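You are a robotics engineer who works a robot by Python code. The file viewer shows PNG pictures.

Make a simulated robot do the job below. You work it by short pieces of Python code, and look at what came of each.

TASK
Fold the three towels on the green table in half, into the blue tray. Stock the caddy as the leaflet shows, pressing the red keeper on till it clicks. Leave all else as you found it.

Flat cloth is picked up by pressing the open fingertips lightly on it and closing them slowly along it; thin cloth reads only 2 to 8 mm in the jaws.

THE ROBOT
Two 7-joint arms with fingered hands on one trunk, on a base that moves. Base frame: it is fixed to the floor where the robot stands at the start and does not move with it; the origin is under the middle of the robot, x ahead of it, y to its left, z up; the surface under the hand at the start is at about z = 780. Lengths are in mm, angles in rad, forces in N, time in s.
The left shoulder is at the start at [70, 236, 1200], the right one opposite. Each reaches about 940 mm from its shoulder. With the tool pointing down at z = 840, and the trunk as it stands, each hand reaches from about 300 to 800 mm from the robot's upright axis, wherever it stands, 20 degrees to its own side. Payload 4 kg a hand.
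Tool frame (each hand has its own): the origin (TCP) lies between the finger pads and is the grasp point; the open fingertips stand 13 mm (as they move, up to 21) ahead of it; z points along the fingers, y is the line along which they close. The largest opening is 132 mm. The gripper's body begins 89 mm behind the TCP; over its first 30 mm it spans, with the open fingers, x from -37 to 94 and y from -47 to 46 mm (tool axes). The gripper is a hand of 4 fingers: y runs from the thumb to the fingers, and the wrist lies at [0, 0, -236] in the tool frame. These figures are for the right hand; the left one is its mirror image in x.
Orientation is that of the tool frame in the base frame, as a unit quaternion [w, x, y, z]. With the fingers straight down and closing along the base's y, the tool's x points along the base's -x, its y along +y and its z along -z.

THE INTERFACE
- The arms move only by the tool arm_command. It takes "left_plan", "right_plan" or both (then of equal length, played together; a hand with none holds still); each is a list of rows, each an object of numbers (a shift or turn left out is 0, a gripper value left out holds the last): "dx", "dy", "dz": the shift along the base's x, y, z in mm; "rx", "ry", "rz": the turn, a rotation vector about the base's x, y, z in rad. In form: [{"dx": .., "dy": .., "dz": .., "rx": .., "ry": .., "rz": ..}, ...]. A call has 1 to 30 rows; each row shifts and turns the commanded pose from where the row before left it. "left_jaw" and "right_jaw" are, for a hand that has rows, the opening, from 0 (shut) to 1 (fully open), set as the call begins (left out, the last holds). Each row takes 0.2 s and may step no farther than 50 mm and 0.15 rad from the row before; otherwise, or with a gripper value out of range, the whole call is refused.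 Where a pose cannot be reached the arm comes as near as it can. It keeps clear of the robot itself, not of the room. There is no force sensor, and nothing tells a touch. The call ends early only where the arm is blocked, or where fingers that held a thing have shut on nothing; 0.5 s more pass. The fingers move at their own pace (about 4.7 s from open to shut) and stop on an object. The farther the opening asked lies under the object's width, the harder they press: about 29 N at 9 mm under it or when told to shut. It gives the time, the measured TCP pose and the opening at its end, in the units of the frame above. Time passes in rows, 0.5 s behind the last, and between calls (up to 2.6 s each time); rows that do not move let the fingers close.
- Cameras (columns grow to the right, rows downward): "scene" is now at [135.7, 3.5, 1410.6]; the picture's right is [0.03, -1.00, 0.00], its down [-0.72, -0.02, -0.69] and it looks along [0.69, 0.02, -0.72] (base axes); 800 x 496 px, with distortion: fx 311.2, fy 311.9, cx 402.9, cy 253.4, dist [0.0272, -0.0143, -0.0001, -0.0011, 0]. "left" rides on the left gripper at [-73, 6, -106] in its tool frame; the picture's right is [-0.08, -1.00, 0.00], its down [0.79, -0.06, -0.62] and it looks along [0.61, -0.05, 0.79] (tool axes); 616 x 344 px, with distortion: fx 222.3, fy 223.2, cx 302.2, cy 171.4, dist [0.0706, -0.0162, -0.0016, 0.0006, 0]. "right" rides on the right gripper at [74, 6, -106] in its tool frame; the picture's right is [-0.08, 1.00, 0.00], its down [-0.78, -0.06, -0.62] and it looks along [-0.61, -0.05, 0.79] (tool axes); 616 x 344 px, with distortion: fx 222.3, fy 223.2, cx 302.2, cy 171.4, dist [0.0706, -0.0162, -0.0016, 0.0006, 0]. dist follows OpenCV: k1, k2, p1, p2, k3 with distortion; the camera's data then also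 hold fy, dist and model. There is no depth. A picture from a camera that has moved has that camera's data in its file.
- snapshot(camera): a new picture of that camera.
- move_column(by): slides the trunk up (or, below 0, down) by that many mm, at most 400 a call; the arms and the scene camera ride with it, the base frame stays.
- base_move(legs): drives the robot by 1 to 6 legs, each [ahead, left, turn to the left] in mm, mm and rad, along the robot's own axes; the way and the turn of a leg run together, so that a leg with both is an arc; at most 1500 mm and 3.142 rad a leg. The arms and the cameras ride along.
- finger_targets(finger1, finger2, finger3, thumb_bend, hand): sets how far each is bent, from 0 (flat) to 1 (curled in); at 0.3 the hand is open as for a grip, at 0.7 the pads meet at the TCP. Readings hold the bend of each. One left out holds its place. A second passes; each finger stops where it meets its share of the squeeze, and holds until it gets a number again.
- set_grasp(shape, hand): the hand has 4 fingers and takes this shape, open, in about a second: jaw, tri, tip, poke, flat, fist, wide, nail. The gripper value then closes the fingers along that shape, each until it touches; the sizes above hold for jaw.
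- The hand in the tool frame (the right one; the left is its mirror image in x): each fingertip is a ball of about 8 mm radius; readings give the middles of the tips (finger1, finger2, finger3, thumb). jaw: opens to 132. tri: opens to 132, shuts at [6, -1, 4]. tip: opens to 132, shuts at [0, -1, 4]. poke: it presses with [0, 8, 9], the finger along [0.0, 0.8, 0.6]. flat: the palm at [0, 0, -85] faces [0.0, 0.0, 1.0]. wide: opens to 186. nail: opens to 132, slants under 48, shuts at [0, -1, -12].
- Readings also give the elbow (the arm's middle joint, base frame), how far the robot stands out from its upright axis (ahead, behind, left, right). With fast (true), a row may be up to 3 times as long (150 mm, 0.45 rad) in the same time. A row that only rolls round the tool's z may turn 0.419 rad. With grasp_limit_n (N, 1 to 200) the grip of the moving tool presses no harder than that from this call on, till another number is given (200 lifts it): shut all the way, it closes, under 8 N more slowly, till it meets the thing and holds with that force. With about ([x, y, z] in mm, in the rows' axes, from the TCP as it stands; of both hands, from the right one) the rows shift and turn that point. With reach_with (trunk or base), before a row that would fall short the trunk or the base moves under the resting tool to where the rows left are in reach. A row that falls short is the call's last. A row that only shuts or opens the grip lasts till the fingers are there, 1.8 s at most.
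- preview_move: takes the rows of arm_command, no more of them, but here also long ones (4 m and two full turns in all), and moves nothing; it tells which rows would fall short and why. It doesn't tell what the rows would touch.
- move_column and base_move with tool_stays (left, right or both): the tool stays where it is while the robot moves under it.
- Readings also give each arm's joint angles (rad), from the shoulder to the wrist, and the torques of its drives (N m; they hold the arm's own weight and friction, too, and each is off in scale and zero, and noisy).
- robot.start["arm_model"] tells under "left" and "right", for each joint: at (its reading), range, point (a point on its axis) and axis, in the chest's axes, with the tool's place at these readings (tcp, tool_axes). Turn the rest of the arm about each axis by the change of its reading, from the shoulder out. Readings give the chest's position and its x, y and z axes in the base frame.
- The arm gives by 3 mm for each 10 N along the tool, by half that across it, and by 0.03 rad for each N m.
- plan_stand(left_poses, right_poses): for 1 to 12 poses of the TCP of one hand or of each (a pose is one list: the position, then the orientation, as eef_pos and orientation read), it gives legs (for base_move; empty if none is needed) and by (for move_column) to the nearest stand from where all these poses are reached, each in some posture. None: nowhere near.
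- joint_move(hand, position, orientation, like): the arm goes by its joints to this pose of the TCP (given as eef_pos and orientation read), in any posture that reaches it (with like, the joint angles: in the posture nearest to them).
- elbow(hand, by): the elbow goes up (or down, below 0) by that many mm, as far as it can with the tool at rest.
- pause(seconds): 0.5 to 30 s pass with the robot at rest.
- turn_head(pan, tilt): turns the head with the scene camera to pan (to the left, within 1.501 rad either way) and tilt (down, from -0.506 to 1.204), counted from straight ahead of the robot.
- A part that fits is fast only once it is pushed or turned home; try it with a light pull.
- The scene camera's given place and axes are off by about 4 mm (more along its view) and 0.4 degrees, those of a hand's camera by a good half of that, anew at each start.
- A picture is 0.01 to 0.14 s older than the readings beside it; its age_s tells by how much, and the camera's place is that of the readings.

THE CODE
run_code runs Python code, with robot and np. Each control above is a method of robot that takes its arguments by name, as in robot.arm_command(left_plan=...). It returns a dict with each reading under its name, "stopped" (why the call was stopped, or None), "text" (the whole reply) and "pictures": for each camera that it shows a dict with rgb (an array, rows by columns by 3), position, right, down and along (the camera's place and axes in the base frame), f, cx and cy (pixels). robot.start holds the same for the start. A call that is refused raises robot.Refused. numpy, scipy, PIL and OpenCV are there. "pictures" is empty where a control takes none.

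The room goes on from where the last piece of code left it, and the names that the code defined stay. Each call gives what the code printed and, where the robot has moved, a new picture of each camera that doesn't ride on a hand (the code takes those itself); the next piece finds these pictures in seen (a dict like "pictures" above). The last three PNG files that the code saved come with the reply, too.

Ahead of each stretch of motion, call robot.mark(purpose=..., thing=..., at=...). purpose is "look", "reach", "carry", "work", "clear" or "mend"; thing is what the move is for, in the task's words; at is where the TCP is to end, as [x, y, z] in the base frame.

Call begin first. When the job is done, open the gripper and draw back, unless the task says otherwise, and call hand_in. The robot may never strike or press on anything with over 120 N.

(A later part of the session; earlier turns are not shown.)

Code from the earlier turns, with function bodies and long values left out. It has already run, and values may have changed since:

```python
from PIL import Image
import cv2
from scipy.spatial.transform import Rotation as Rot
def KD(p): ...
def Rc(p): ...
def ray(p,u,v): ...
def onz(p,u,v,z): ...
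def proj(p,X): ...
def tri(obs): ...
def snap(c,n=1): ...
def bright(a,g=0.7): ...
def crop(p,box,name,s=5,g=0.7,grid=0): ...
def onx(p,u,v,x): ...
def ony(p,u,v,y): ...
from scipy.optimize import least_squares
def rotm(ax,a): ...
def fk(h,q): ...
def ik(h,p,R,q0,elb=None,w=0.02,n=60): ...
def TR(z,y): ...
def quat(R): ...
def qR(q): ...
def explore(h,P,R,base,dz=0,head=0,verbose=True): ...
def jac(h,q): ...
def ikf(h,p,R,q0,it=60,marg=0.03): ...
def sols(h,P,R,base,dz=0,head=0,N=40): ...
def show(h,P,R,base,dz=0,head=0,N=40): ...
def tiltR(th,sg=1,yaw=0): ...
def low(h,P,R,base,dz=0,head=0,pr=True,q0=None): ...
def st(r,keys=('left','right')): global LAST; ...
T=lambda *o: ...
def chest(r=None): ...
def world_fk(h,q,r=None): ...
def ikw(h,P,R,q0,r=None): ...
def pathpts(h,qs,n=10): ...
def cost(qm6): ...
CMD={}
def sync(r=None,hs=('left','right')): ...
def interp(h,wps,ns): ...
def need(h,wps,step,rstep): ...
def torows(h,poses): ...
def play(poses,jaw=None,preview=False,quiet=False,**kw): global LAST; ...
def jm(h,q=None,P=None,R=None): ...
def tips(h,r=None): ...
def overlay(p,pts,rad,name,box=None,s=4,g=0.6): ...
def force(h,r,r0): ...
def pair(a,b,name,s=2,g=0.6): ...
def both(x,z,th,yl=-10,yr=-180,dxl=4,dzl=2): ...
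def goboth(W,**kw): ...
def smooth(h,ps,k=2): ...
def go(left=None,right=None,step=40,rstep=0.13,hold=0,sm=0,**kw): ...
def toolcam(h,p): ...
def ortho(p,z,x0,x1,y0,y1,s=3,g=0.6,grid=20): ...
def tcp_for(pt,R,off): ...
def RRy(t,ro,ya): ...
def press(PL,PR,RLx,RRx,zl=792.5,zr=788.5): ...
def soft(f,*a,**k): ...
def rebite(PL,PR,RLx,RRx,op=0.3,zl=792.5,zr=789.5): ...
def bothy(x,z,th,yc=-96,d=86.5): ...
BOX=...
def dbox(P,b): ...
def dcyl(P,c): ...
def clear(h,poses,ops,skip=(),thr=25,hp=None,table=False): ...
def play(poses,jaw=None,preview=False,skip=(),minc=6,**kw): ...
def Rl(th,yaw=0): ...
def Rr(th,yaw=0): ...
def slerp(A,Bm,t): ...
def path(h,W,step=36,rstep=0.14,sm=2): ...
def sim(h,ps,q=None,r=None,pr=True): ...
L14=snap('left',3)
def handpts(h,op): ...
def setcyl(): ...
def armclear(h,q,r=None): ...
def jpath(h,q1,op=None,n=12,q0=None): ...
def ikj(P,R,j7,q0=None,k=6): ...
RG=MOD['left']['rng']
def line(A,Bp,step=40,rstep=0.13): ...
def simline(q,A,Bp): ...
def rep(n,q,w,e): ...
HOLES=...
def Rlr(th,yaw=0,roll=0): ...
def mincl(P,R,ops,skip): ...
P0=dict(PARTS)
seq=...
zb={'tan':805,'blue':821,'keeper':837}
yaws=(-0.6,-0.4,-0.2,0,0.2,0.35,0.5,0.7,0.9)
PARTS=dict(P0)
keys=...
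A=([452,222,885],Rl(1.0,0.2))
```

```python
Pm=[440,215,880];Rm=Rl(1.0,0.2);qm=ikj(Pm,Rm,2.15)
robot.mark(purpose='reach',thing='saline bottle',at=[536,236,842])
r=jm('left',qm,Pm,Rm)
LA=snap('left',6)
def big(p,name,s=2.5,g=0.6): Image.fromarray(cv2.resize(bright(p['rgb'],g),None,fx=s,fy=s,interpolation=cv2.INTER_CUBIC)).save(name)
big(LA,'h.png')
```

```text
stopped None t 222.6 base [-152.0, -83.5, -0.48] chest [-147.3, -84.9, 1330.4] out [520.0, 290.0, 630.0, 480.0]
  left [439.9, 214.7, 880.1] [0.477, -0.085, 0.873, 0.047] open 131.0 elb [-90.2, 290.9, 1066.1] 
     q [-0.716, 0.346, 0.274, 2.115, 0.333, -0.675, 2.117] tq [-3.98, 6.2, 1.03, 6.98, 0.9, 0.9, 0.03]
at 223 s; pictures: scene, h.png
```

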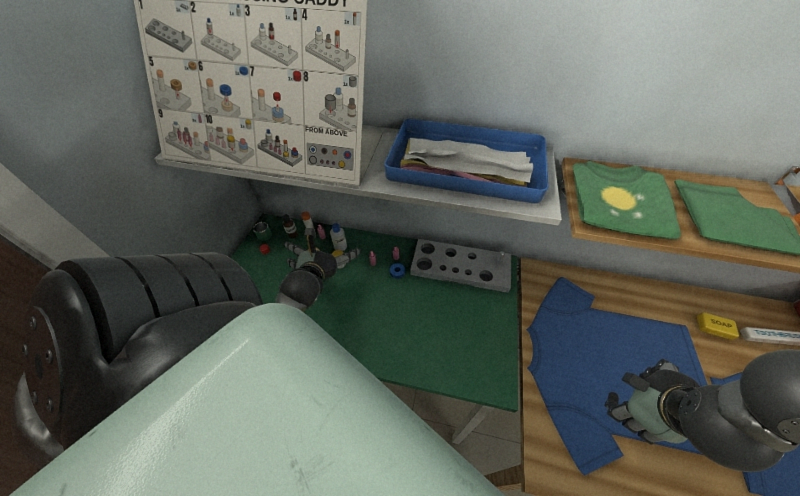

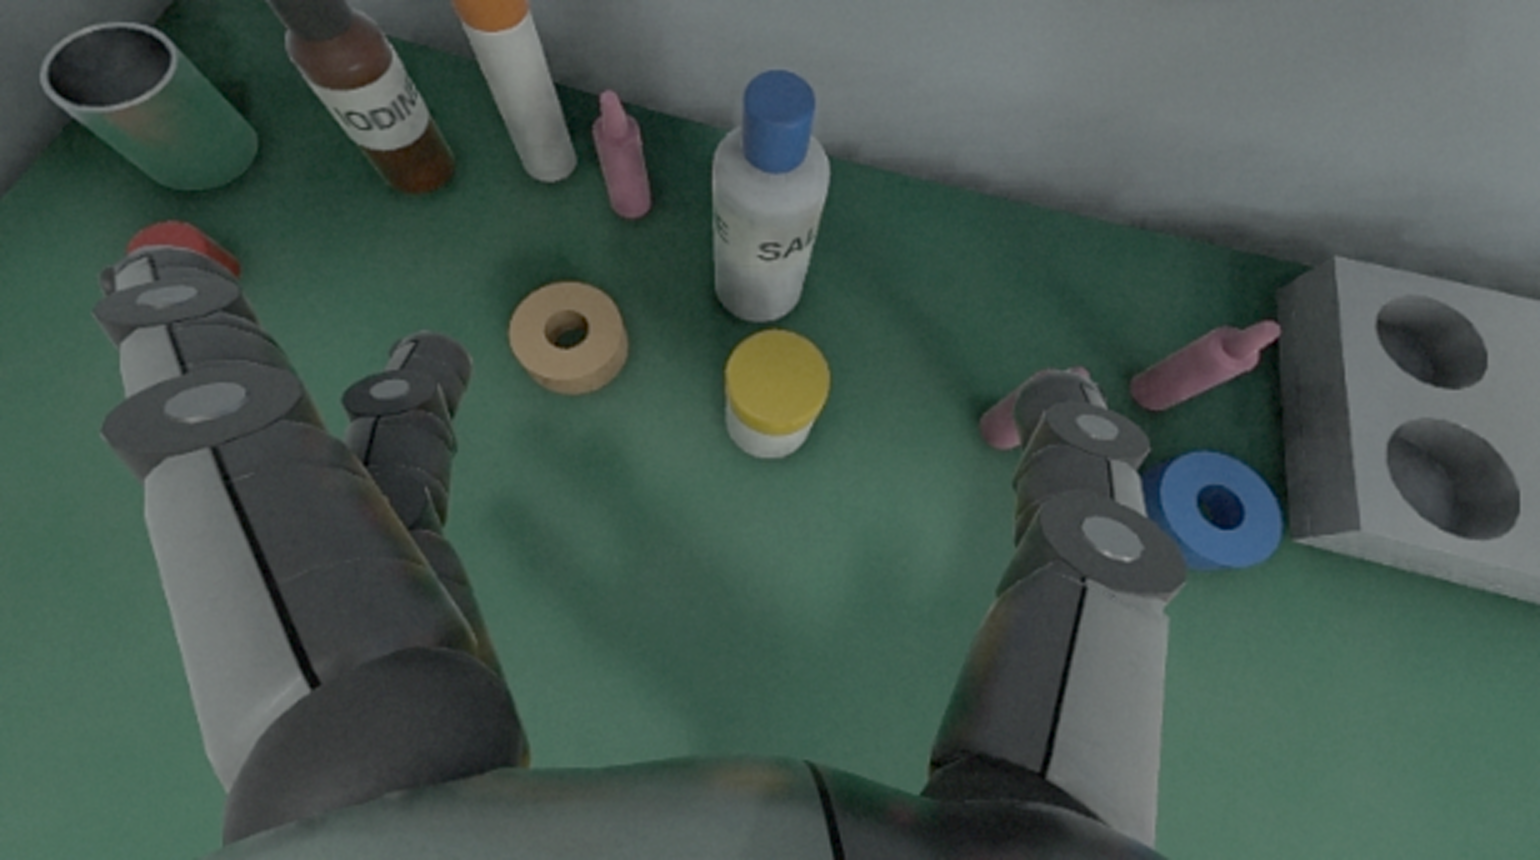

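```python
from scipy.ndimage import map_coordinates,gaussian_filter
def cpts(c,a):
    a=np.atleast_1d(a);return np.stack([c[0]+c[3]*np.cos(a),c[1]+c[3]*np.sin(a),np.full(len(a),float(c[2]))],1)
def arcs(p,c,kind,n=40):
    a0=np.arctan2(p['position'][1]-c[1],p['position'][0]-c[0])
    if kind=='all':return a0+np.linspace(-np.pi,np.pi,n,endpoint=False)
    if kind=='near':return a0+np.linspace(-1.25,1.25,n//2)
    if kind=='far':return a0+np.pi+np.linspace(-1.3,1.3,n//2)
    return np.concatenate([np.radians(np.linspace(k[0],k[1],max(3,int(abs(k[1]-k[0])/9)))) for k in kind])
def edges(p,c,kind='all',w=3.0,thr=2.0):
    im=np.sqrt(p['rgb'].astype(float))*16
    a=arcs(p,c,kind);uv=proj(p,cpts(c,a));t=proj(p,cpts(c,a+0.01))-uv;t/=np.linalg.norm(t,axis=1)[:,None];nr=np.stack([t[:,1],-t[:,0]],1)
    s=np.arange(-w-1,w+1.01,0.25);out=[]
    for i in range(len(a)):
        if not(2<uv[i,0]<im.shape[1]-3 and 2<uv[i,1]<im.shape[0]-3):continue
        prof=0
        for o in(-0.7,0,0.7):
            X=uv[i]+s[:,None]*nr[i]+o*t[i];prof=prof+np.stack([map_coordinates(im[...,k],[X[:,1],X[:,0]],order=1) for k in range(3)],1)/3
        g=np.linalg.norm(gaussian_filter(prof,(2.5,0),order=(1,0),mode='nearest'),axis=1)*4
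        g2=g*np.exp(-0.5*(s/(1.3*w))**2);k=g2[4:-4].argmax()+4
        while 1<k<len(s)-2 and g[k+1]>g[k]:k+=1
        while 1<k<len(s)-2 and g[k-1]>g[k]:k-=1
        if g[k]<thr or k<=2 or k>=len(s)-3:continue
        d=0.5*(g[k-1]-g[k+1])/(g[k-1]-2*g[k]+g[k+1]-1e-9);out.append(uv[i]+(s[k]+0.25*d)*nr[i])
    return np.array(out)
def rays(p,E):
    K,D=KD(p);u=cv2.undistortPoints(np.array(E,float).reshape(-1,1,2),K,D)[:,0];d=np.c_[u,np.ones(len(u))]@Rc(p).T;return d/np.linalg.norm(d,axis=1)[:,None]
def cres(p,d,c):
    o=np.array(p['position']);t=(c[2]-o[2])/d[:,2];X=o+d*t[:,None]
    return np.hypot(X[:,0]-c[0],X[:,1]-c[1])-c[3]
def fit(items,x0,free=None,it=3,w=3.0,pr=True,thr=2.0):
    # items: (picture, function params->circle, arc kind)
    x=np.array(x0,float);free=list(range(len(x))) if free is None else list(free)
    for k in range(it):
        Es=[edges(p,f(x),kind,w if k==0 else max(1.5,w/2),thr) for p,f,kind in items];ds=[rays(p,E) for (p,_,_),E in zip(items,Es)]
        def F(y):
            z=x.copy();z[free]=y;return np.concatenate([cres(p,d,f(z)) for (p,f,_),d in zip(items,ds)])
        s=least_squares(F,x[free],loss='soft_l1',f_scale=0.3);x[free]=s.x
    if pr:print(np.round(x,1).tolist(),'n',len(s.fun),'med %.2f'%np.median(abs(s.fun)))
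    global EDG;EDG=Es
    return x
def draw(p,circles,name,box=None,s=4,g=0.6,pts=None):
    H,W=p['rgb'].shape[:2];box=box or(0,0,W,H);x0,y0,x1,y1=box
    a=cv2.resize(bright(p['rgb'][y0:y1,x0:x1],g),None,fx=s,fy=s,interpolation=cv2.INTER_CUBIC)
    for c in circles:
        for q in proj(p,cpts(c,np.linspace(0,2*np.pi,36,endpoint=False))): cv2.circle(a,tuple(np.round((q-[x0,y0]+.5)*s).astype(int).tolist()),1,(0,255,255),-1)
    if pts is not None:
        for q in pts: cv2.circle(a,tuple(np.round((q-[x0,y0]+.5)*s).astype(int).tolist()),1,(255,0,0),-1)
    if name:Image.fromarray(a).save(name)
    return a
def c3(p,z,*uv):
    X=np.array([onz(p,u,v,z) for u,v in uv]);A=np.c_[2*X[:,:2],np.ones(len(X))];b=(X[:,:2]**2).sum(1);s=np.linalg.lstsq(A,b,rcond=None)[0]
    return np.array([s[0],s[1],z,np.sqrt(s[2]+s[0]**2+s[1]**2)])
k=2.5
U=lambda *a:[((u+.5)/k-.5,(v+.5)/k-.5) for u,v in a]
bases={'saline':U((716,290),(757,322),(801,296)),'jar':U((727,425),(768,458),(809,432)),'tan':U((525,368),(575,394),(626,355)),'tube':U((527,168),(553,183),(577,160)),'vA':U((610,203),(630,219),(651,203)),'iodine':U((388,180),(425,193),(455,162)),'cup':U((160,180),(215,188),(258,145))}
C0={}
for n,uv in bases.items():
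    c=c3(LA,780,*uv);print(n,c.round(1),end=' ');C0[n]=fit([(LA,lambda x:x,'near')],c,free=[0,1,3])
draw(LA,list(C0.values()),'h.png',(0,0,380,200),4)
```

```text
saline [537.2 229.6 780.   20.2] [537.3, 230.2, 780.0, 20.1] n 20 med 0.05
jar [474.8 210.3 780.   18.1] [474.8, 210.7, 780.0, 18.1] n 20 med 0.05
tan [484.2 298.2 780.   21.9] [484.3, 298.0, 780.0, 21.8] n 20 med 0.05
tube [572.6 339.6 780.   11.6] [573.8, 341.2, 780.0, 12.2] n 20 med 0.07
vA [562.5 298.2 780.    9.5] [562.9, 298.2, 780.0, 9.1] n 20 med 0.04
iodine [551.7 393.6 780.   15. ] [552.5, 395.0, 780.0, 16.0] n 20 med 0.17
cup [529.9 479.2 780.   20.7] [530.8, 481.2, 780.0, 21.9] n 20 med 0.09
at 223 s; pictures: h.png
```

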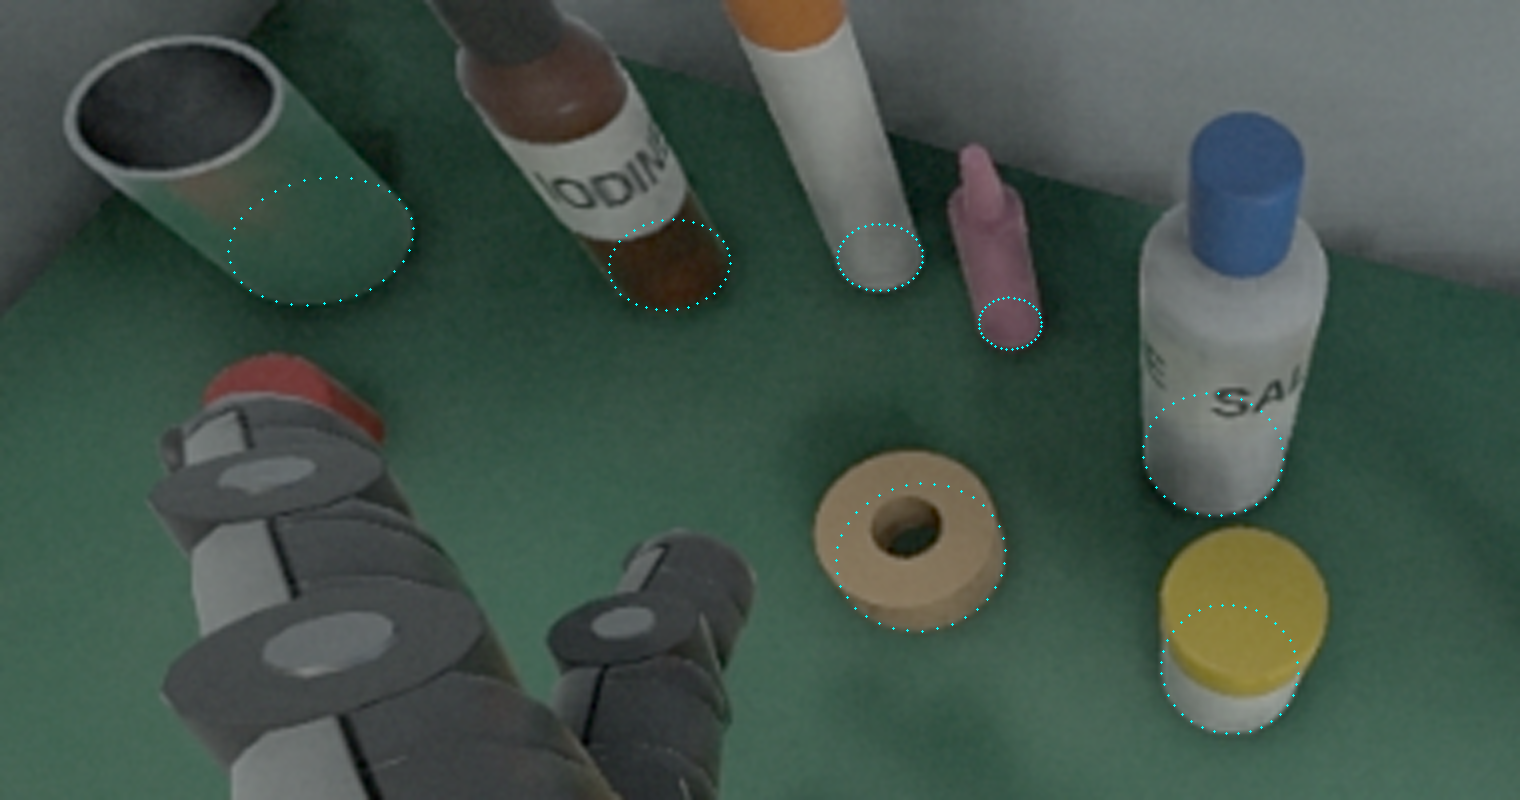

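```python
def topfit(p,base,uv,r0=None,kind='all',w=3):
    # height at which the top circle is over the base centre
    zs=np.arange(base[2]+2,base[2]+120,0.5);cs=[c3(p,z,*uv) for z in zs];i=np.argmin([np.hypot(*(c[:2]-base[:2])) for c in cs]);c=cs[i]
    print('  guess',c.round(1),end=' ')
    x=fit([(p,lambda x:x,kind)],c,free=[0,1,3],w=w,pr=False);o=np.array(p['position']);d=x[:3]-o
    t=((base[:2]-o[:2])@d[:2])/(d[:2]@d[:2]);X=o+d*t;print('top',X.round(1),'r %.1f'%(x[3]*t),'h %.1f'%(X[2]-base[2]));return np.r_[X,x[3]*t]
V=lambda *a:[((u+.5)/4-.5,(v+.5)/4-.5) for u,v in a]
TOP={}
TOP['saline']=topfit(LA,C0['saline'],V((1190,160),(1246,113),(1303,160),(1246,196)),kind='far',w=2)
TOP['tan']=topfit(LA,C0['tan'],V((815,530),(915,451),(1000,530),(910,602)),kind='all',w=2)
TOP['tanhole']=topfit(LA,C0['tan'],V((871,527),(908,496),(942,525),(905,557)),kind='all',w=2)
TOP['cup']=topfit(LA,C0['cup'],V((66,120),(195,36),(283,95),(150,176)),kind='all',w=2)
TOP['jar']=topfit(LA,C0['jar'],V((1161,610),(1245,528),(1328,605),(1245,675)),kind='far',w=2)
for z in(803,806):
    for n,uv in(('saline',U((1377,322),(1415,296),(1487,358),(1452,388))),('cup',U((1387,455),(1425,419),(1519,497),(1480,538)))):
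        print(n,end=' ');fit([(LA,lambda x:x,'all')],c3(LA,z,*uv),free=[0,1,3],w=2)
print('blue top',c3(LA,797,*U((1160,495),(1205,453),(1281,520),(1237,566))).round(1),'vC',c3(LA,780,*U((1133,383),(1140,403),(1160,409))).round(1),'vB',c3(LA,780,*U((981,425),(990,444),(1010,448))).round(1))
print('caddy bottom',onz(LA,*U((1296,541))[0],780),onz(LA,*U((1277,293))[0],780))
for z in(803,806,809):print(onz(LA,*U((1359,531))[0],z),onz(LA,*U((1335,258))[0],z))
print('left wall',onz(LA,*U((0,197))[0],780),onz(LA,*U((165,10))[0],780),'back',onz(LA,*U((850,158))[0],780))
```

```text
guess [537.1 230.5 874.   10.2] top [537.3 230.2 873.7] r 10.3 h 93.7
  guess [484.8 297.3 795.5  21.8] top [484.3 298.  795. ] r 22.0 h 15.0
  guess [484.4 297.9 795.    8.6] top [484.3 298.  795.1] r 8.5 h 15.1
  guess [531.1 481.3 818.5  21.7] top [530.7 481.3 818.6] r 19.5 h 38.6
  guess [474.8 210.9 822.   18.1] top [474.8 210.8 821. ] r 18.4 h 41.0
saline [566.8, -42.3, 803.0, 21.2] n 40 med 0.13
cup [508.2, -41.5, 803.0, 23.3] n 40 med 0.11
saline [564.1, -38.5, 806.0, 20.9] n 40 med 0.13
cup [506.4, -37.6, 806.0, 22.9] n 40 med 0.11
blue top [476.6  37.8 797.   21.5] vC [529.3  50.6 780.    8.2] vB [494.6 113.  780.    8.5]
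caddy bottom [477.5  -5.3 780. ] [595.4  -5.3 780. ]
[477.9  -5.  803. ] [598.2  -7.7 803. ]
[476.5  -1.7 806. ] [595.1  -4.3 806. ]
[475.2   1.6 809. ] [591.9  -1.  809. ]
left wall [484.9 537.6 780. ] [598.9 535.4 780. ] back [619.3 202.4 780. ]
at 223 s; pictures: none, as the robot has not moved
```

```python
PARTS={'saline':(537.3,230.2,20.1,94),'iodine':(552.5,395,16,80),'tube':(573.8,341.2,12.2,84),'vA':(562.9,298.2,9.1,58),'vB':(495,113,9.1,58),'vC':(535,52,9.1,58),'tan':(484.3,298,22,15),'blue':(477,37,22,15),'jar':(474.8,210.7,18.4,41),'keeper':(472,450,12.5,20),'cup':(530.8,481.2,22,39)}
setcyl();BOX['leftwall']=([170,540,0],[900,900,2500]);BOX['back']=([622,-2000,0],[900,2000,2500])
OFF=np.array([0,-1,4.7])
def gp(G,R): return (np.array(G,float)-R@OFF,R)
def run(W,step=40,rstep=0.13,sm=0,chk=True,**kw):
    ps=path('left',W,step,rstep,sm);q=np.array(LAST['left_joint angles']);worst=9;ac={}
    for P,R in ps:
        q,e=ikw('left',P,R,q);worst=min(worst,np.minimum(q-RG[:,0],RG[:,1]-q).min())
        if e>1.5:print('  sim err',e,P.round())
        for k,v in armclear('left',q).items():ac[k]=min(v,ac.get(k,99))
    ac={k:v for k,v in ac.items() if v<25}
    if ac or worst<0.12 or kw.get('preview'):print('  arm',ac,'mg %.2f'%worst,q.round(2).tolist())
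    if ac and min(ac.values())<8 and chk and not kw.get('preview'): raise ValueError('arm too close')
    kw.setdefault('quiet',True)
    r=go(left=W,step=step,rstep=rstep,sm=sm,**kw)
    if not kw.get('preview'):print('t',r['clock'],r['left_eef_pos'],'err',(np.array(r['left_eef_pos'])-CMD['left'][0]).round(1),np.round(Rot.from_matrix(qR(r['left_orientation'])@CMD['left'][1].T).as_rotvec(),3).tolist(),'open',r['left_opening'],'q',np.round(r['left_joint angles'],2).tolist(),'chest',r['chest position'][2])
    return r
Rg=Rl(1.0,0.2)
r=run([gp([490,221,856],Rg),gp([537.3,230.2,836],Rg)],step=[9,8],sm=1,jaw=0.43,skip=('saline','salinen'),grasp_limit_n=200)
LB=snap('left',6);draw(LB,[C0['saline'],TOP['saline'],C0['vA'],C0['tube'],C0['jar']],'h.png',s=3);print(tips('left'))
```

```text
t 225.7 [533.6, 230.0, 838.3] err [ 0.4 -0.4 -0.2] [0.004, 0.0, -0.006] open 56.9 q [-0.45, 0.44, 0.26, 1.78, 0.2, -0.62, 2.2] chest 1330.0
[[516.2 331.8 864.1]
 [531.  266.7 835.7]
 [490.8 327.5 826.6]
 [544.7 191.9 836. ]]
at 226 s; pictures: scene, h.png
```

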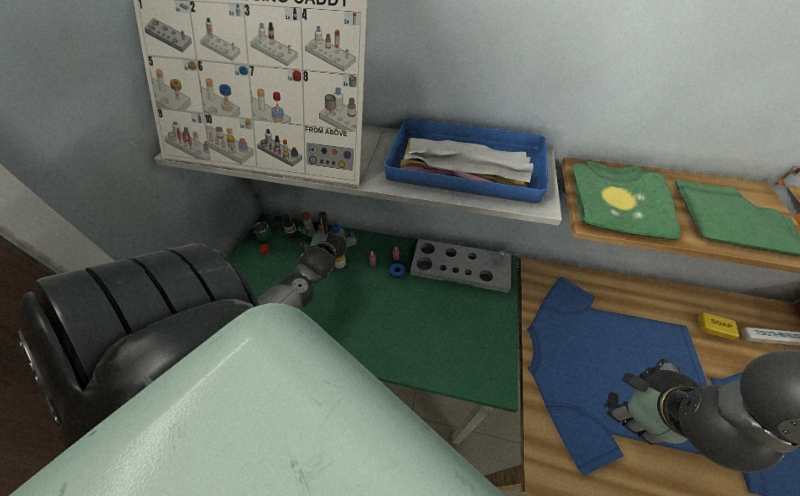

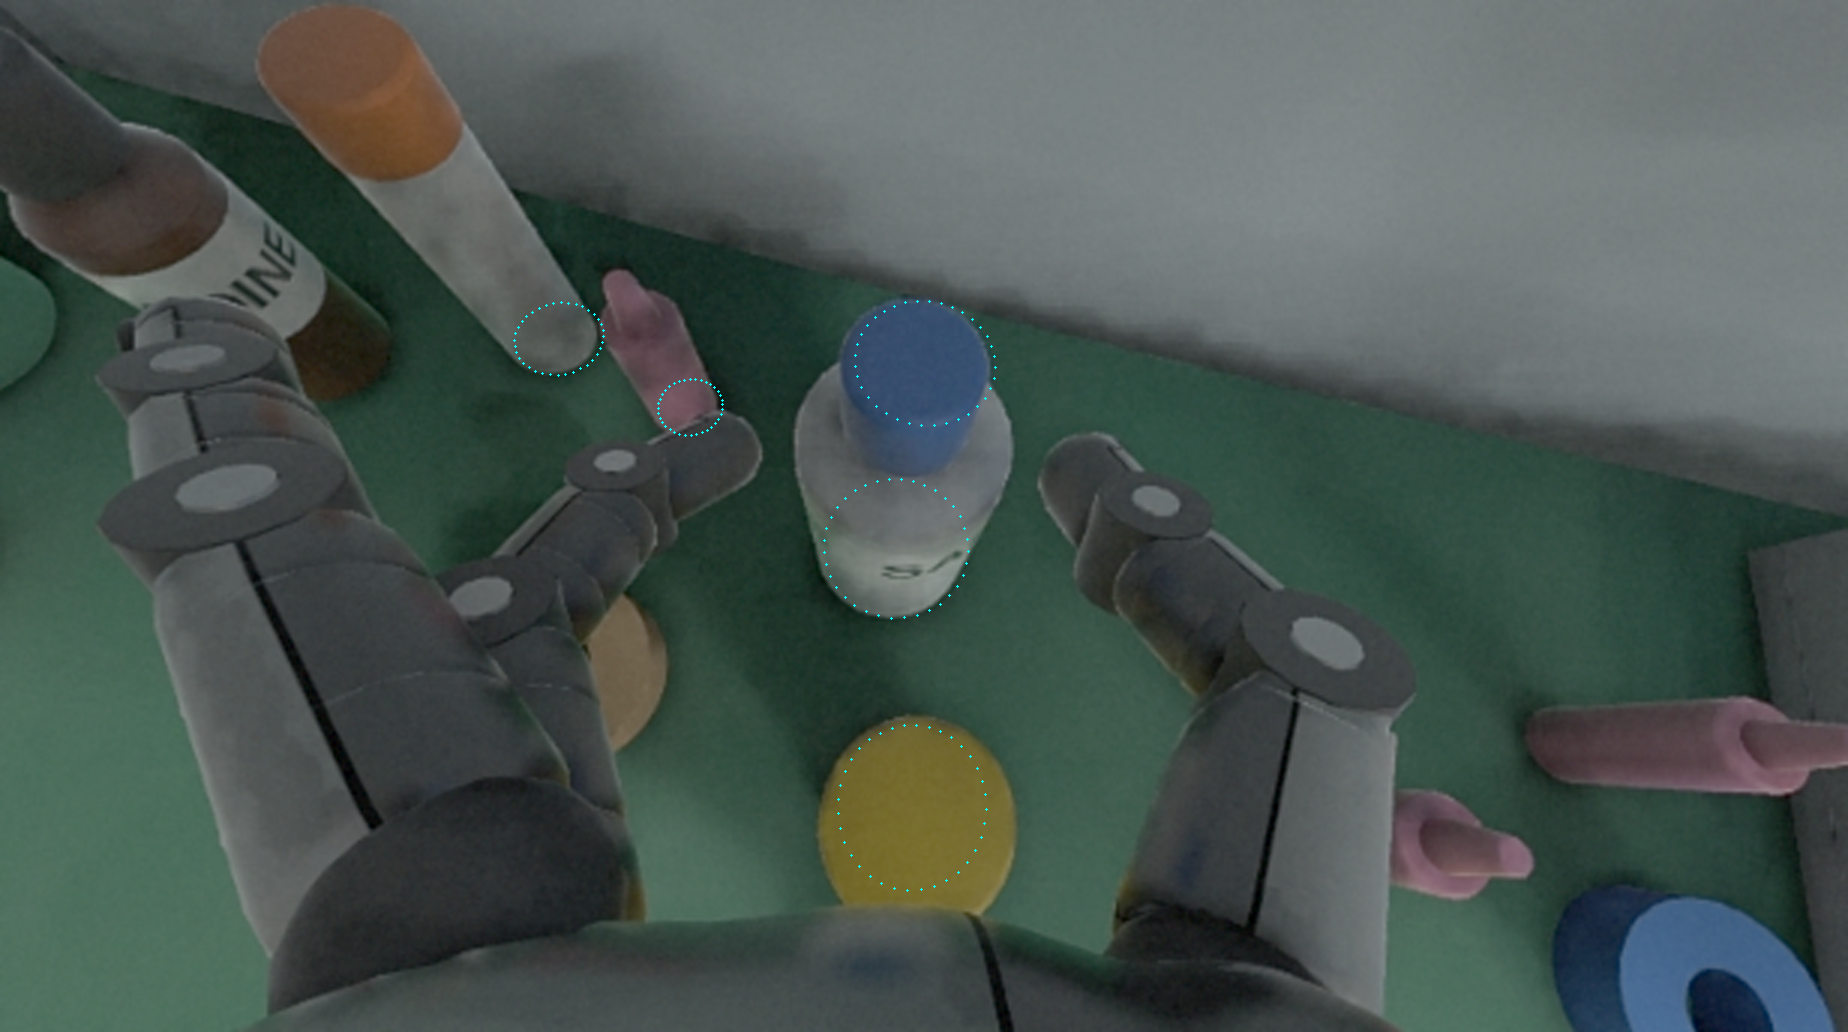

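```python
b=fit([(LB,lambda x:x,'near')],C0['saline'],free=[0,1,3]);t=fit([(LB,lambda x:x,'far')],TOP['saline'],free=[0,1,3],w=4)
for n in('tube','vA'):
    print(n,end=' ');fit([(LB,lambda x:x,'near')],C0[n],free=[0,1,3])
for n in('saline','tube','vA'):
    print('two views',n,end=' ');fit([(LA,lambda x:x,'near'),(LB,lambda x:x,'near')],C0[n])
overlay(LB,tips('left')[[1,3]],8,'c1.png',(200,90,420,220),7)
```

```text
[537.1, 231.8, 780.0, 20.2] n 20 med 0.05
[536.7, 231.6, 873.7, 10.9] n 20 med 0.06
tube [573.3, 342.6, 780.0, 11.8] n 20 med 0.04
vA [567.8, 305.0, 780.0, 14.3] n 20 med 0.67
two views saline [537.4, 231.0, 780.2, 20.4] n 40 med 0.46
two views tube [573.2, 341.9, 779.1, 11.0] n 40 med 0.32
two views vA [569.5, 301.8, 771.9, 9.6] n 35 med 0.18
at 226 s; pictures: c1.png
```

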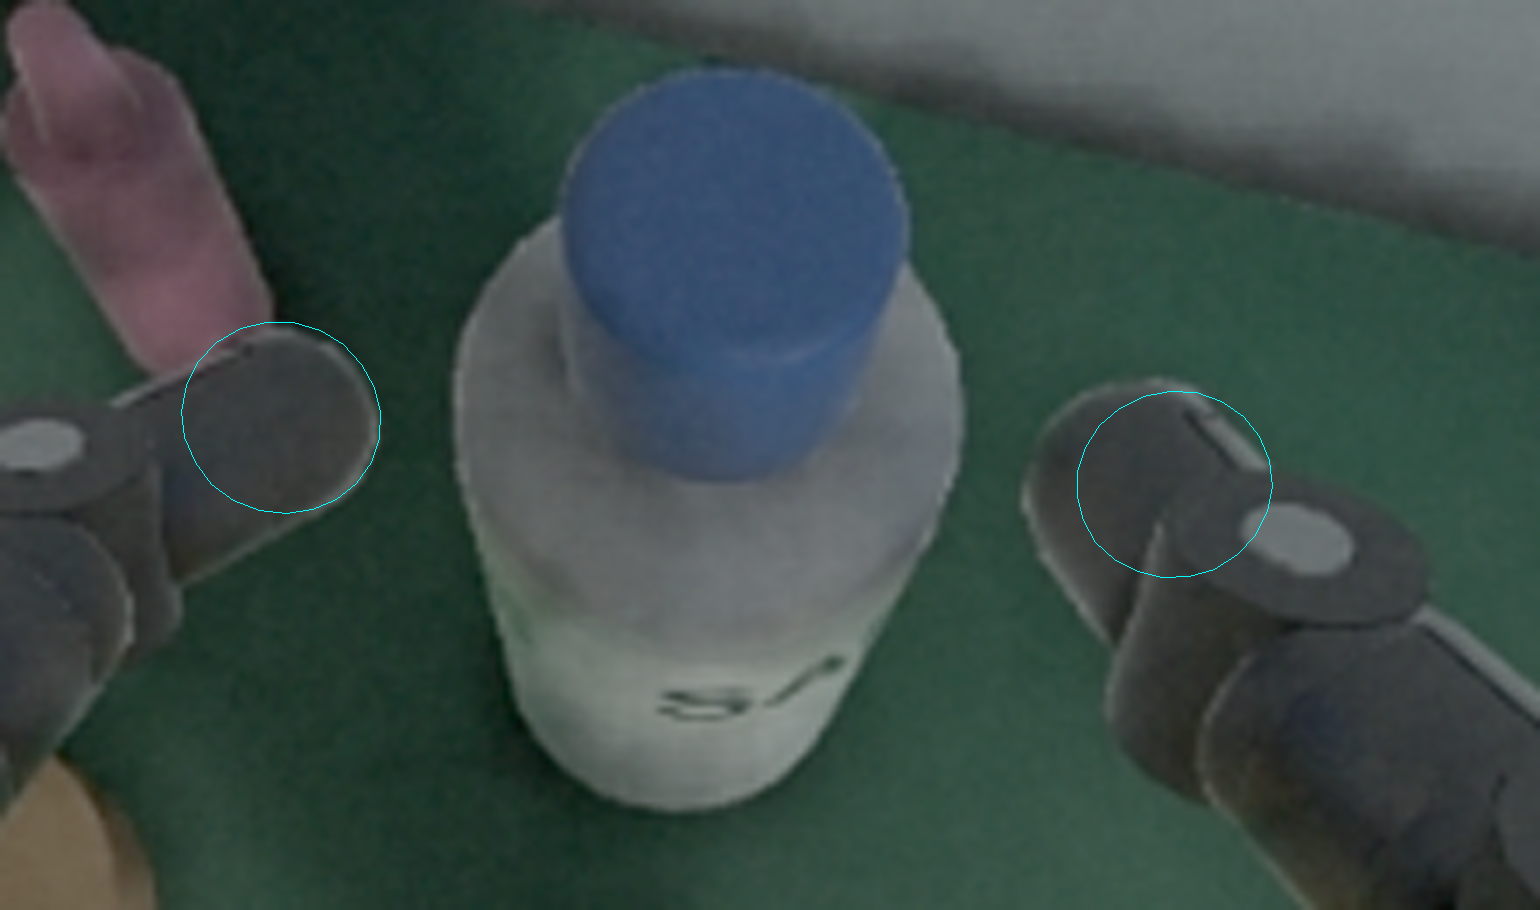

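```python
OFF=np.array([0,0.8,4.7])
def pose(r=None):
    r=r or LAST;return np.array(r['left_eef_pos'],float),qR(r['left_orientation'])
def close(lim,hold=3,jaw=0):
    r=go(left=[(CMD['left'][0],None)],hold=hold,jaw=jaw,grasp_limit_n=lim,quiet=True);print('t',r['clock'],'open',r['left_opening'],r['left_fingertips'][1],r['left_fingertips'][3]);return r
r=close(12,hold=3,jaw=0.2)
LC=snap('left',6)
b=fit([(LC,lambda x:x,'near')],b,free=[0,1]);t=fit([(LC,lambda x:x,'far')],t,free=[0,1])
draw(LC,[b,t],'c1.png',(200,90,420,220),6)
```

```text
clearance left {'saline': (-6.6, 11, [0.0, -23.0, 4.0]), 'salinen': (3.5, 11, [0.0, -23.0, 4.0])}
Traceback (most recent call last):
  File "code114", line 6, in <module>
    r=close(12,hold=3,jaw=0.2)
  File "code114", line 5, in close
    r=go(left=[(CMD['left'][0],None)],hold=hold,jaw=jaw,grasp_limit_n=lim,quiet=True);print('t',r['clock'],'open',r['left_opening'],r['left_fingertips'][1],r['left_fingertips'][3]);return r
  File "code38", line 19, in go
    return play(poses,**kw)
  File "code69", line 48, in play
    if c and min(v[0] for v in c.values())<minc and not preview: raise ValueError('too close')
                                                                 ^^^^^^^^^^^^^^^^^^^^^^^^^^^^^
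ValueError: too close
at 226 s; pictures: none, as the robot has not moved
```

```python
def take(n):
    global HELD
    HELD=PARTS.pop(n);setcyl()
take('saline')
r=close(12,hold=3,jaw=0.2)
LC=snap('left',6)
b=fit([(LC,lambda x:x,'near')],b,free=[0,1]);t=fit([(LC,lambda x:x,'far')],t,free=[0,1])
draw(LC,[b,t],'c1.png',(200,90,420,220),6)
```

```text
t 227.6 open 35.5 [-0.1, 24.2, 5.0] [-0.6, -26.6, 3.1]
[536.7, 231.0, 780.0, 20.2] n 20 med 0.06
[535.9, 230.5, 873.7, 10.9] n 20 med 0.07
at 228 s; pictures: scene, c1.png
```

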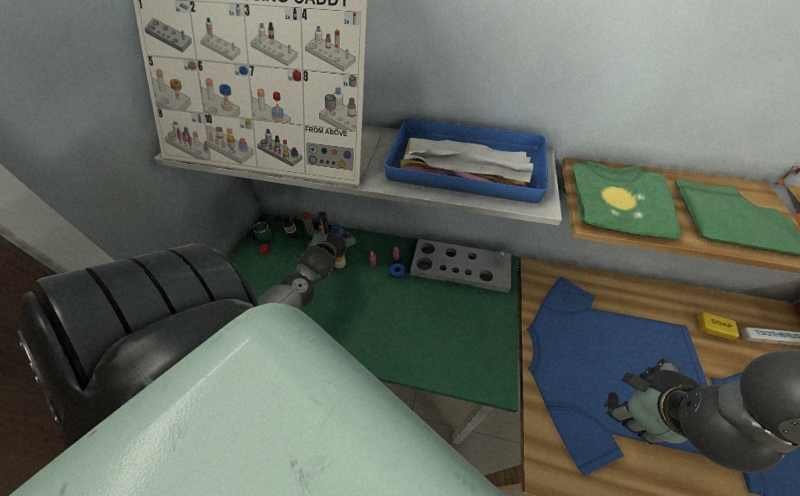

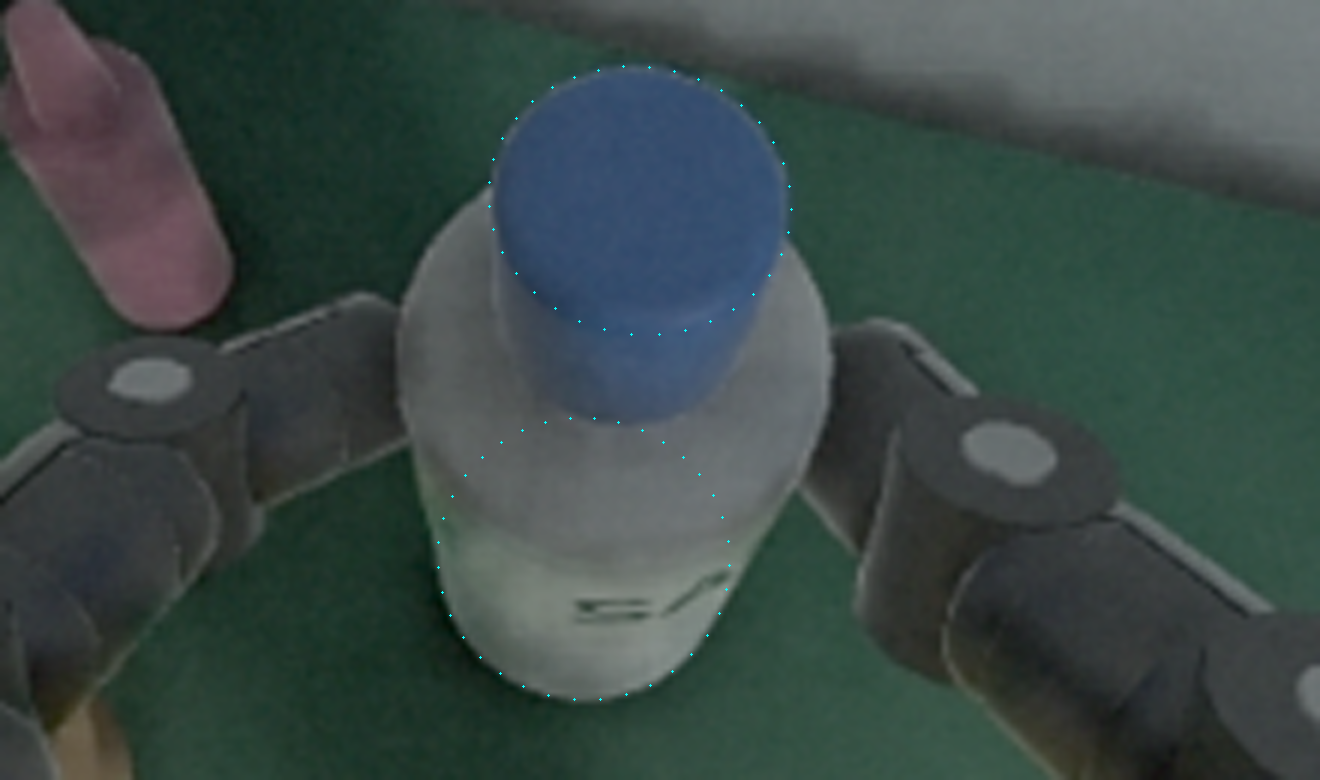

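```python
def intool(c,r=None):
    P,R=pose(r);return R.T@(np.array(c[:3])-P)
def at(pt,X,R): return (np.array(X,float)-R@pt,R)
hb=intool(b);ht=intool(t);rb=b[3];rt=t[3];print(hb,ht)
Rp=Rl(1.0,0.38)
robot.mark(purpose='carry',thing='saline bottle',at=at(hb,[566,-40,786],Rp)[0].round().tolist())
W=[at(hb,[537,231,795],Rg),at(hb,[538,222,856],Rg),at(hb,[560,10,858],Rl(1.0,0.36)),at(hb,[566,-38,848],Rp),at(hb,[566,-40,821],Rp)]
r=run(W,step=[8,22,36,25,14],sm=1)
LD=snap('left',6);P,R=pose()
draw(LD,[np.r_[P+R@hb,rb],np.r_[P+R@ht,rt],[566,-40,805,21.1]],'h.png',s=3)
```

```text
[47.   0.2 33.8] [-31.4   0.2 -17.6]
  arm {} mg 0.09 [0.24, 0.17, -0.49, 1.49, 1.31, -0.84, 1.59]
t 231.8 [564.2, -41.3, 878.0] err [ 0.9  0.  -0.8] [-0.002, 0.003, 0.005] open 35.1 q [0.18, 0.01, -0.28, 1.52, 1.21, -0.68, 1.46] chest 1330.2
at 232 s; pictures: scene, h.png
```

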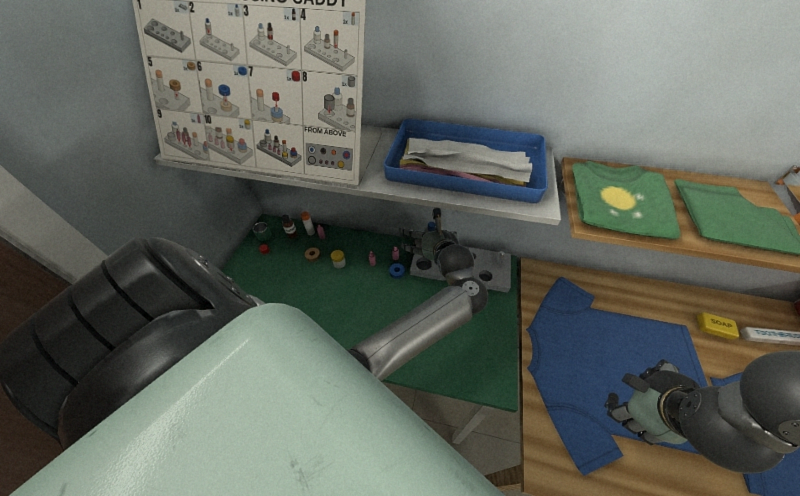

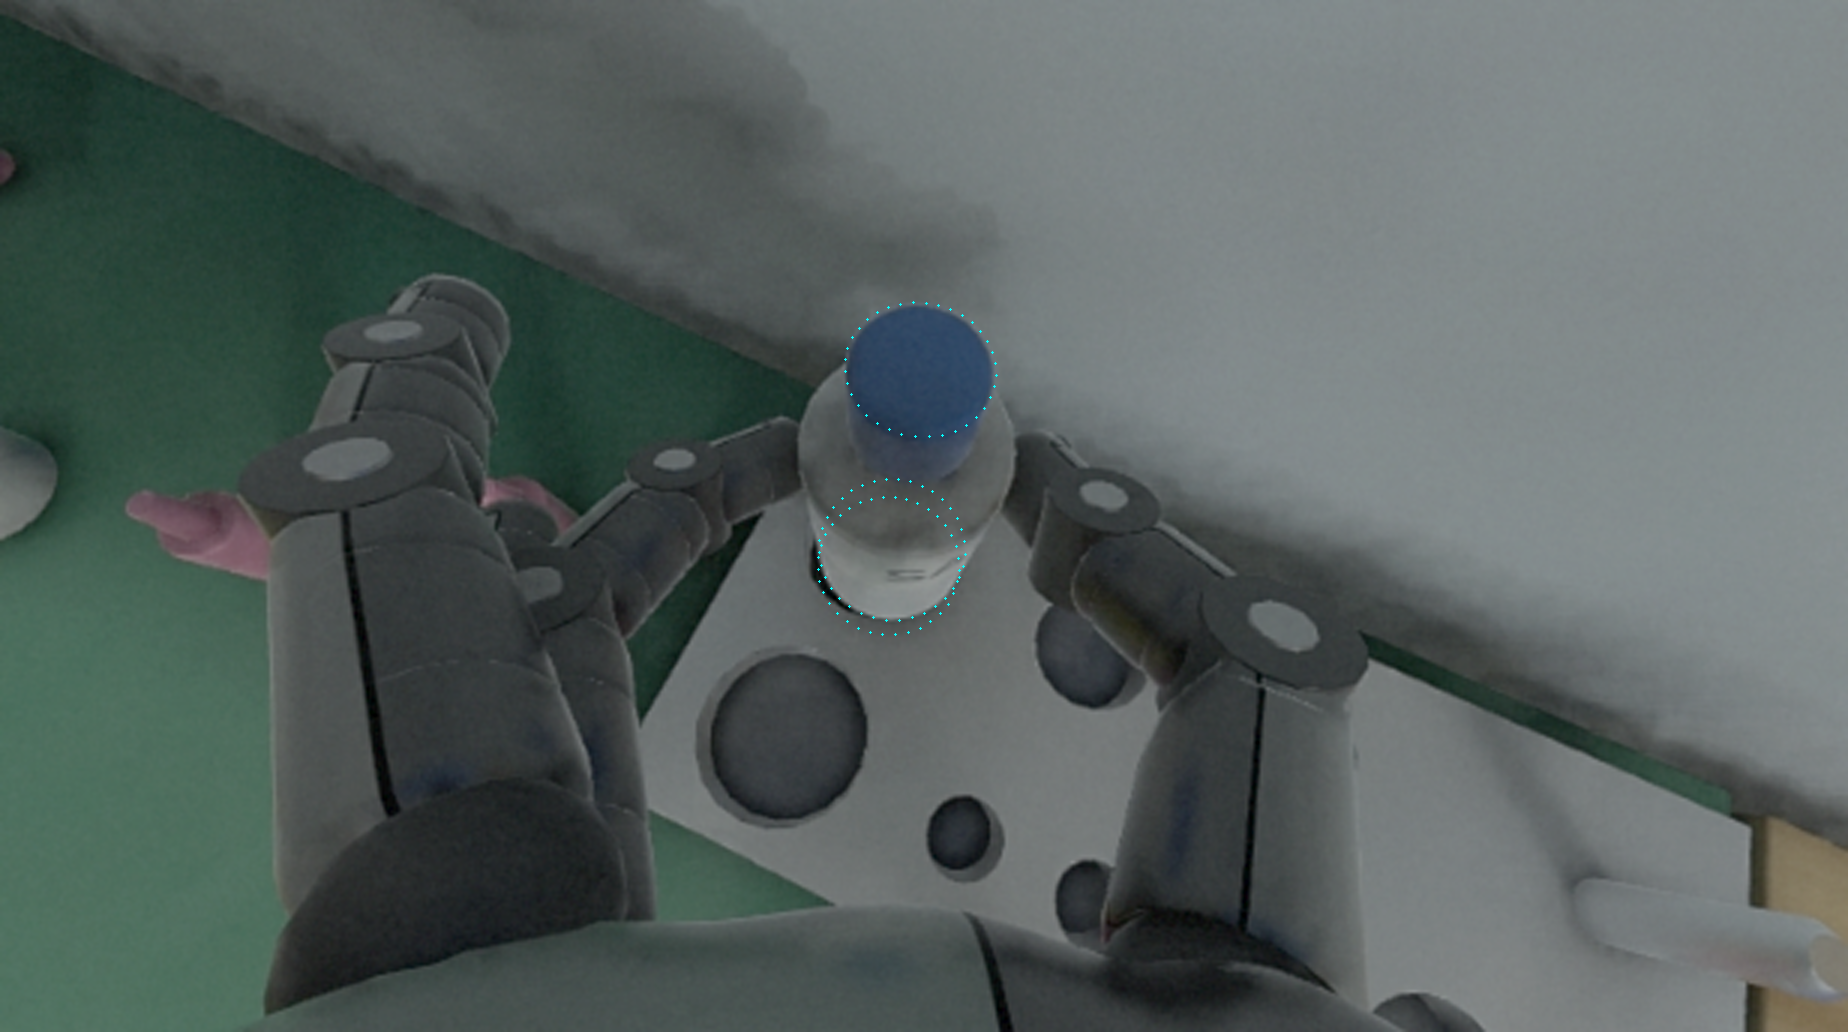

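```python
ZC=805.
W5=lambda *a:[((u+.5)/5-.5+230,(v+.5)/5-.5+15) for u,v in a]
g14={'jar':W5((286,355),(328,294),(386,375),(345,435)),'tube':W5((215,535),(235,503),(270,548),(250,579)),'v3':W5((354,535),(374,507),(404,545),(385,573)),'v2':W5((385,645),(403,622),(434,658),(417,681)),'v1':W5((413,750),(430,730),(462,765),(446,785)),'iodine':W5((262,700),(284,671),(331,728),(312,756)),'saline':W5((310,865),(334,836),(393,902),(369,929)),'cup':W5((417,880),(452,844),(526,920),(493,958))}
H14={}
for n,uv in g14.items():
    print(n,end=' ');H14[n]=fit([(L14,lambda x:x,'all')],c3(L14,ZC,*uv),free=[0,1,3],w=1.5)
V3=lambda *a:[((u+.5)/3-.5,(v+.5)/3-.5) for u,v in a]
HD_={}
HD_['cup']=fit([(LD,lambda x:x,'all')],c3(LD,ZC,*V3((696,745),(785,647),(868,735),(775,828))),free=[0,1,3],w=1.5)
HD_['v1']=fit([(LD,lambda x:x,'all')],c3(LD,ZC,*V3((926,835),(965,796),(1004,840),(965,882))),free=[0,1,3],w=1.5)
HD_['iodine']=fit([(LD,lambda x:x,[(100,230)])],c3(LD,ZC,*V3((1035,650),(1060,700),(1100,711),(1135,695))),free=[0,1,3],w=1.5)
draw(LD,list(HD_.values()),'c1.png',(200,140,420,320),6)
```

```text
jar [509.2, -214.0, 805.0, 19.0] n 40 med 0.14
tube [572.7, -170.2, 805.0, 13.0] n 40 med 0.08
v3 [510.6, -163.5, 805.0, 9.9] n 40 med 0.13
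v2 [511.0, -127.5, 805.0, 9.9] n 40 med 0.08
v1 [511.4, -91.2, 805.0, 9.9] n 40 med 0.09
iodine [573.4, -106.6, 805.0, 16.7] n 40 med 0.23
saline [574.0, -36.1, 805.0, 20.8] n 40 med 0.15
cup [515.1, -35.7, 805.0, 23.0] n 40 med 0.16
[510.7, -33.8, 805.0, 22.7] n 39 med 0.18
[507.6, -89.2, 805.0, 10.0] n 40 med 0.07
[568.7, -104.5, 805.0, 17.0] n 14 med 0.09
at 232 s; pictures: c1.png
```

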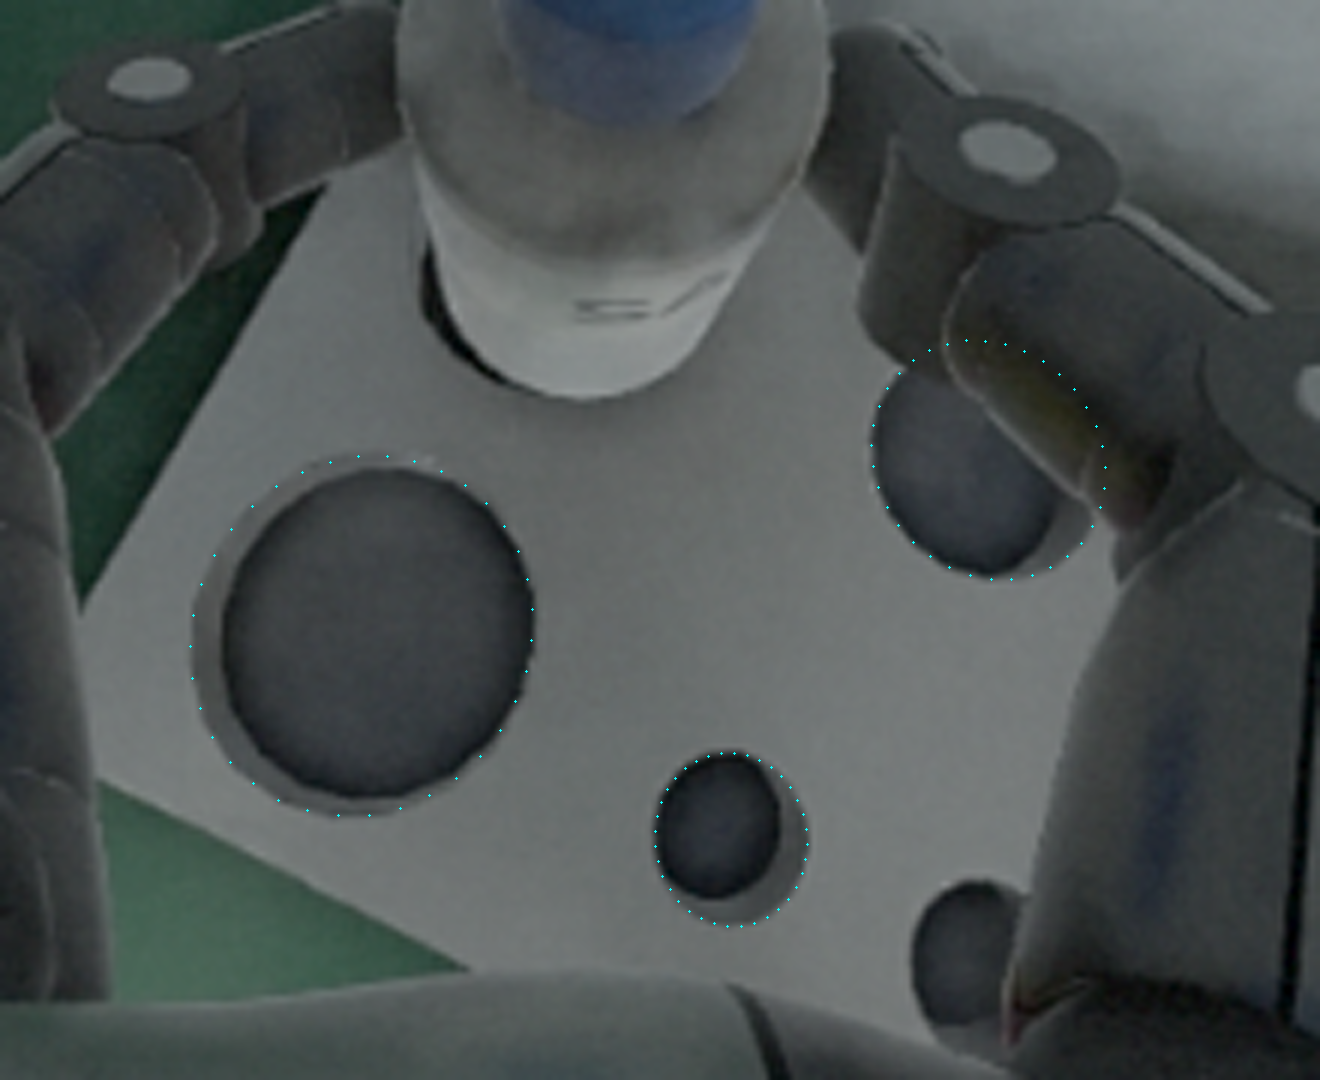

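```python
P,R=pose()
b2=fit([(LD,lambda x:x,'near')],np.r_[P+R@hb,rb],free=[0,1],w=2);t2=fit([(LD,lambda x:x,'far')],np.r_[P+R@ht,rt],free=[0,1],w=2)
fit([(LD,lambda x:x,'near')],b2,free=[0,1,2],w=2);fit([(LD,lambda x:x,'far')],t2,free=[0,1,2],w=2)
print('tilt',((t2-b2)[:2]/93.7).round(3))
def shift(d,step=6,**kw): return run([(CMD['left'][0]+np.array(d,float),None)],step=step,**kw)
tg=np.array([569.3,-34.2,809.])
d=tg-b2[:3];print(d)
r=run([(CMD['left'][0]+[d[0],d[1],d[2]*0.5],None),(CMD['left'][0]+d,None)],step=6)
hb=R.T@(b2[:3]-P);ht=R.T@(t2[:3]-P)
LE=snap('left',8);P,R=pose()
draw(LE,[np.r_[P+R@hb,rb],[569.3,-34.2,805,20.8]],'c1.png',(200,120,420,300),6)
```

```text
[566.9, -39.8, 820.2, 20.2] n 20 med 0.04
[565.3, -40.5, 913.9, 10.9] n 20 med 0.14
[567.0, -39.8, 819.2, 20.2] n 20 med 0.05
[568.8, -39.5, 909.2, 10.9] n 20 med 0.04
tilt [-0. -0.]
[  2.4   5.6 -11.2]
t 232.7 [566.5, -35.1, 867.0] err [ 0.8  0.6 -0.6] [-0.001, 0.003, 0.003] open 35.1 q [0.18, 0.02, -0.26, 1.5, 1.17, -0.67, 1.5] chest 1330.2
at 233 s; pictures: scene, c1.png
```

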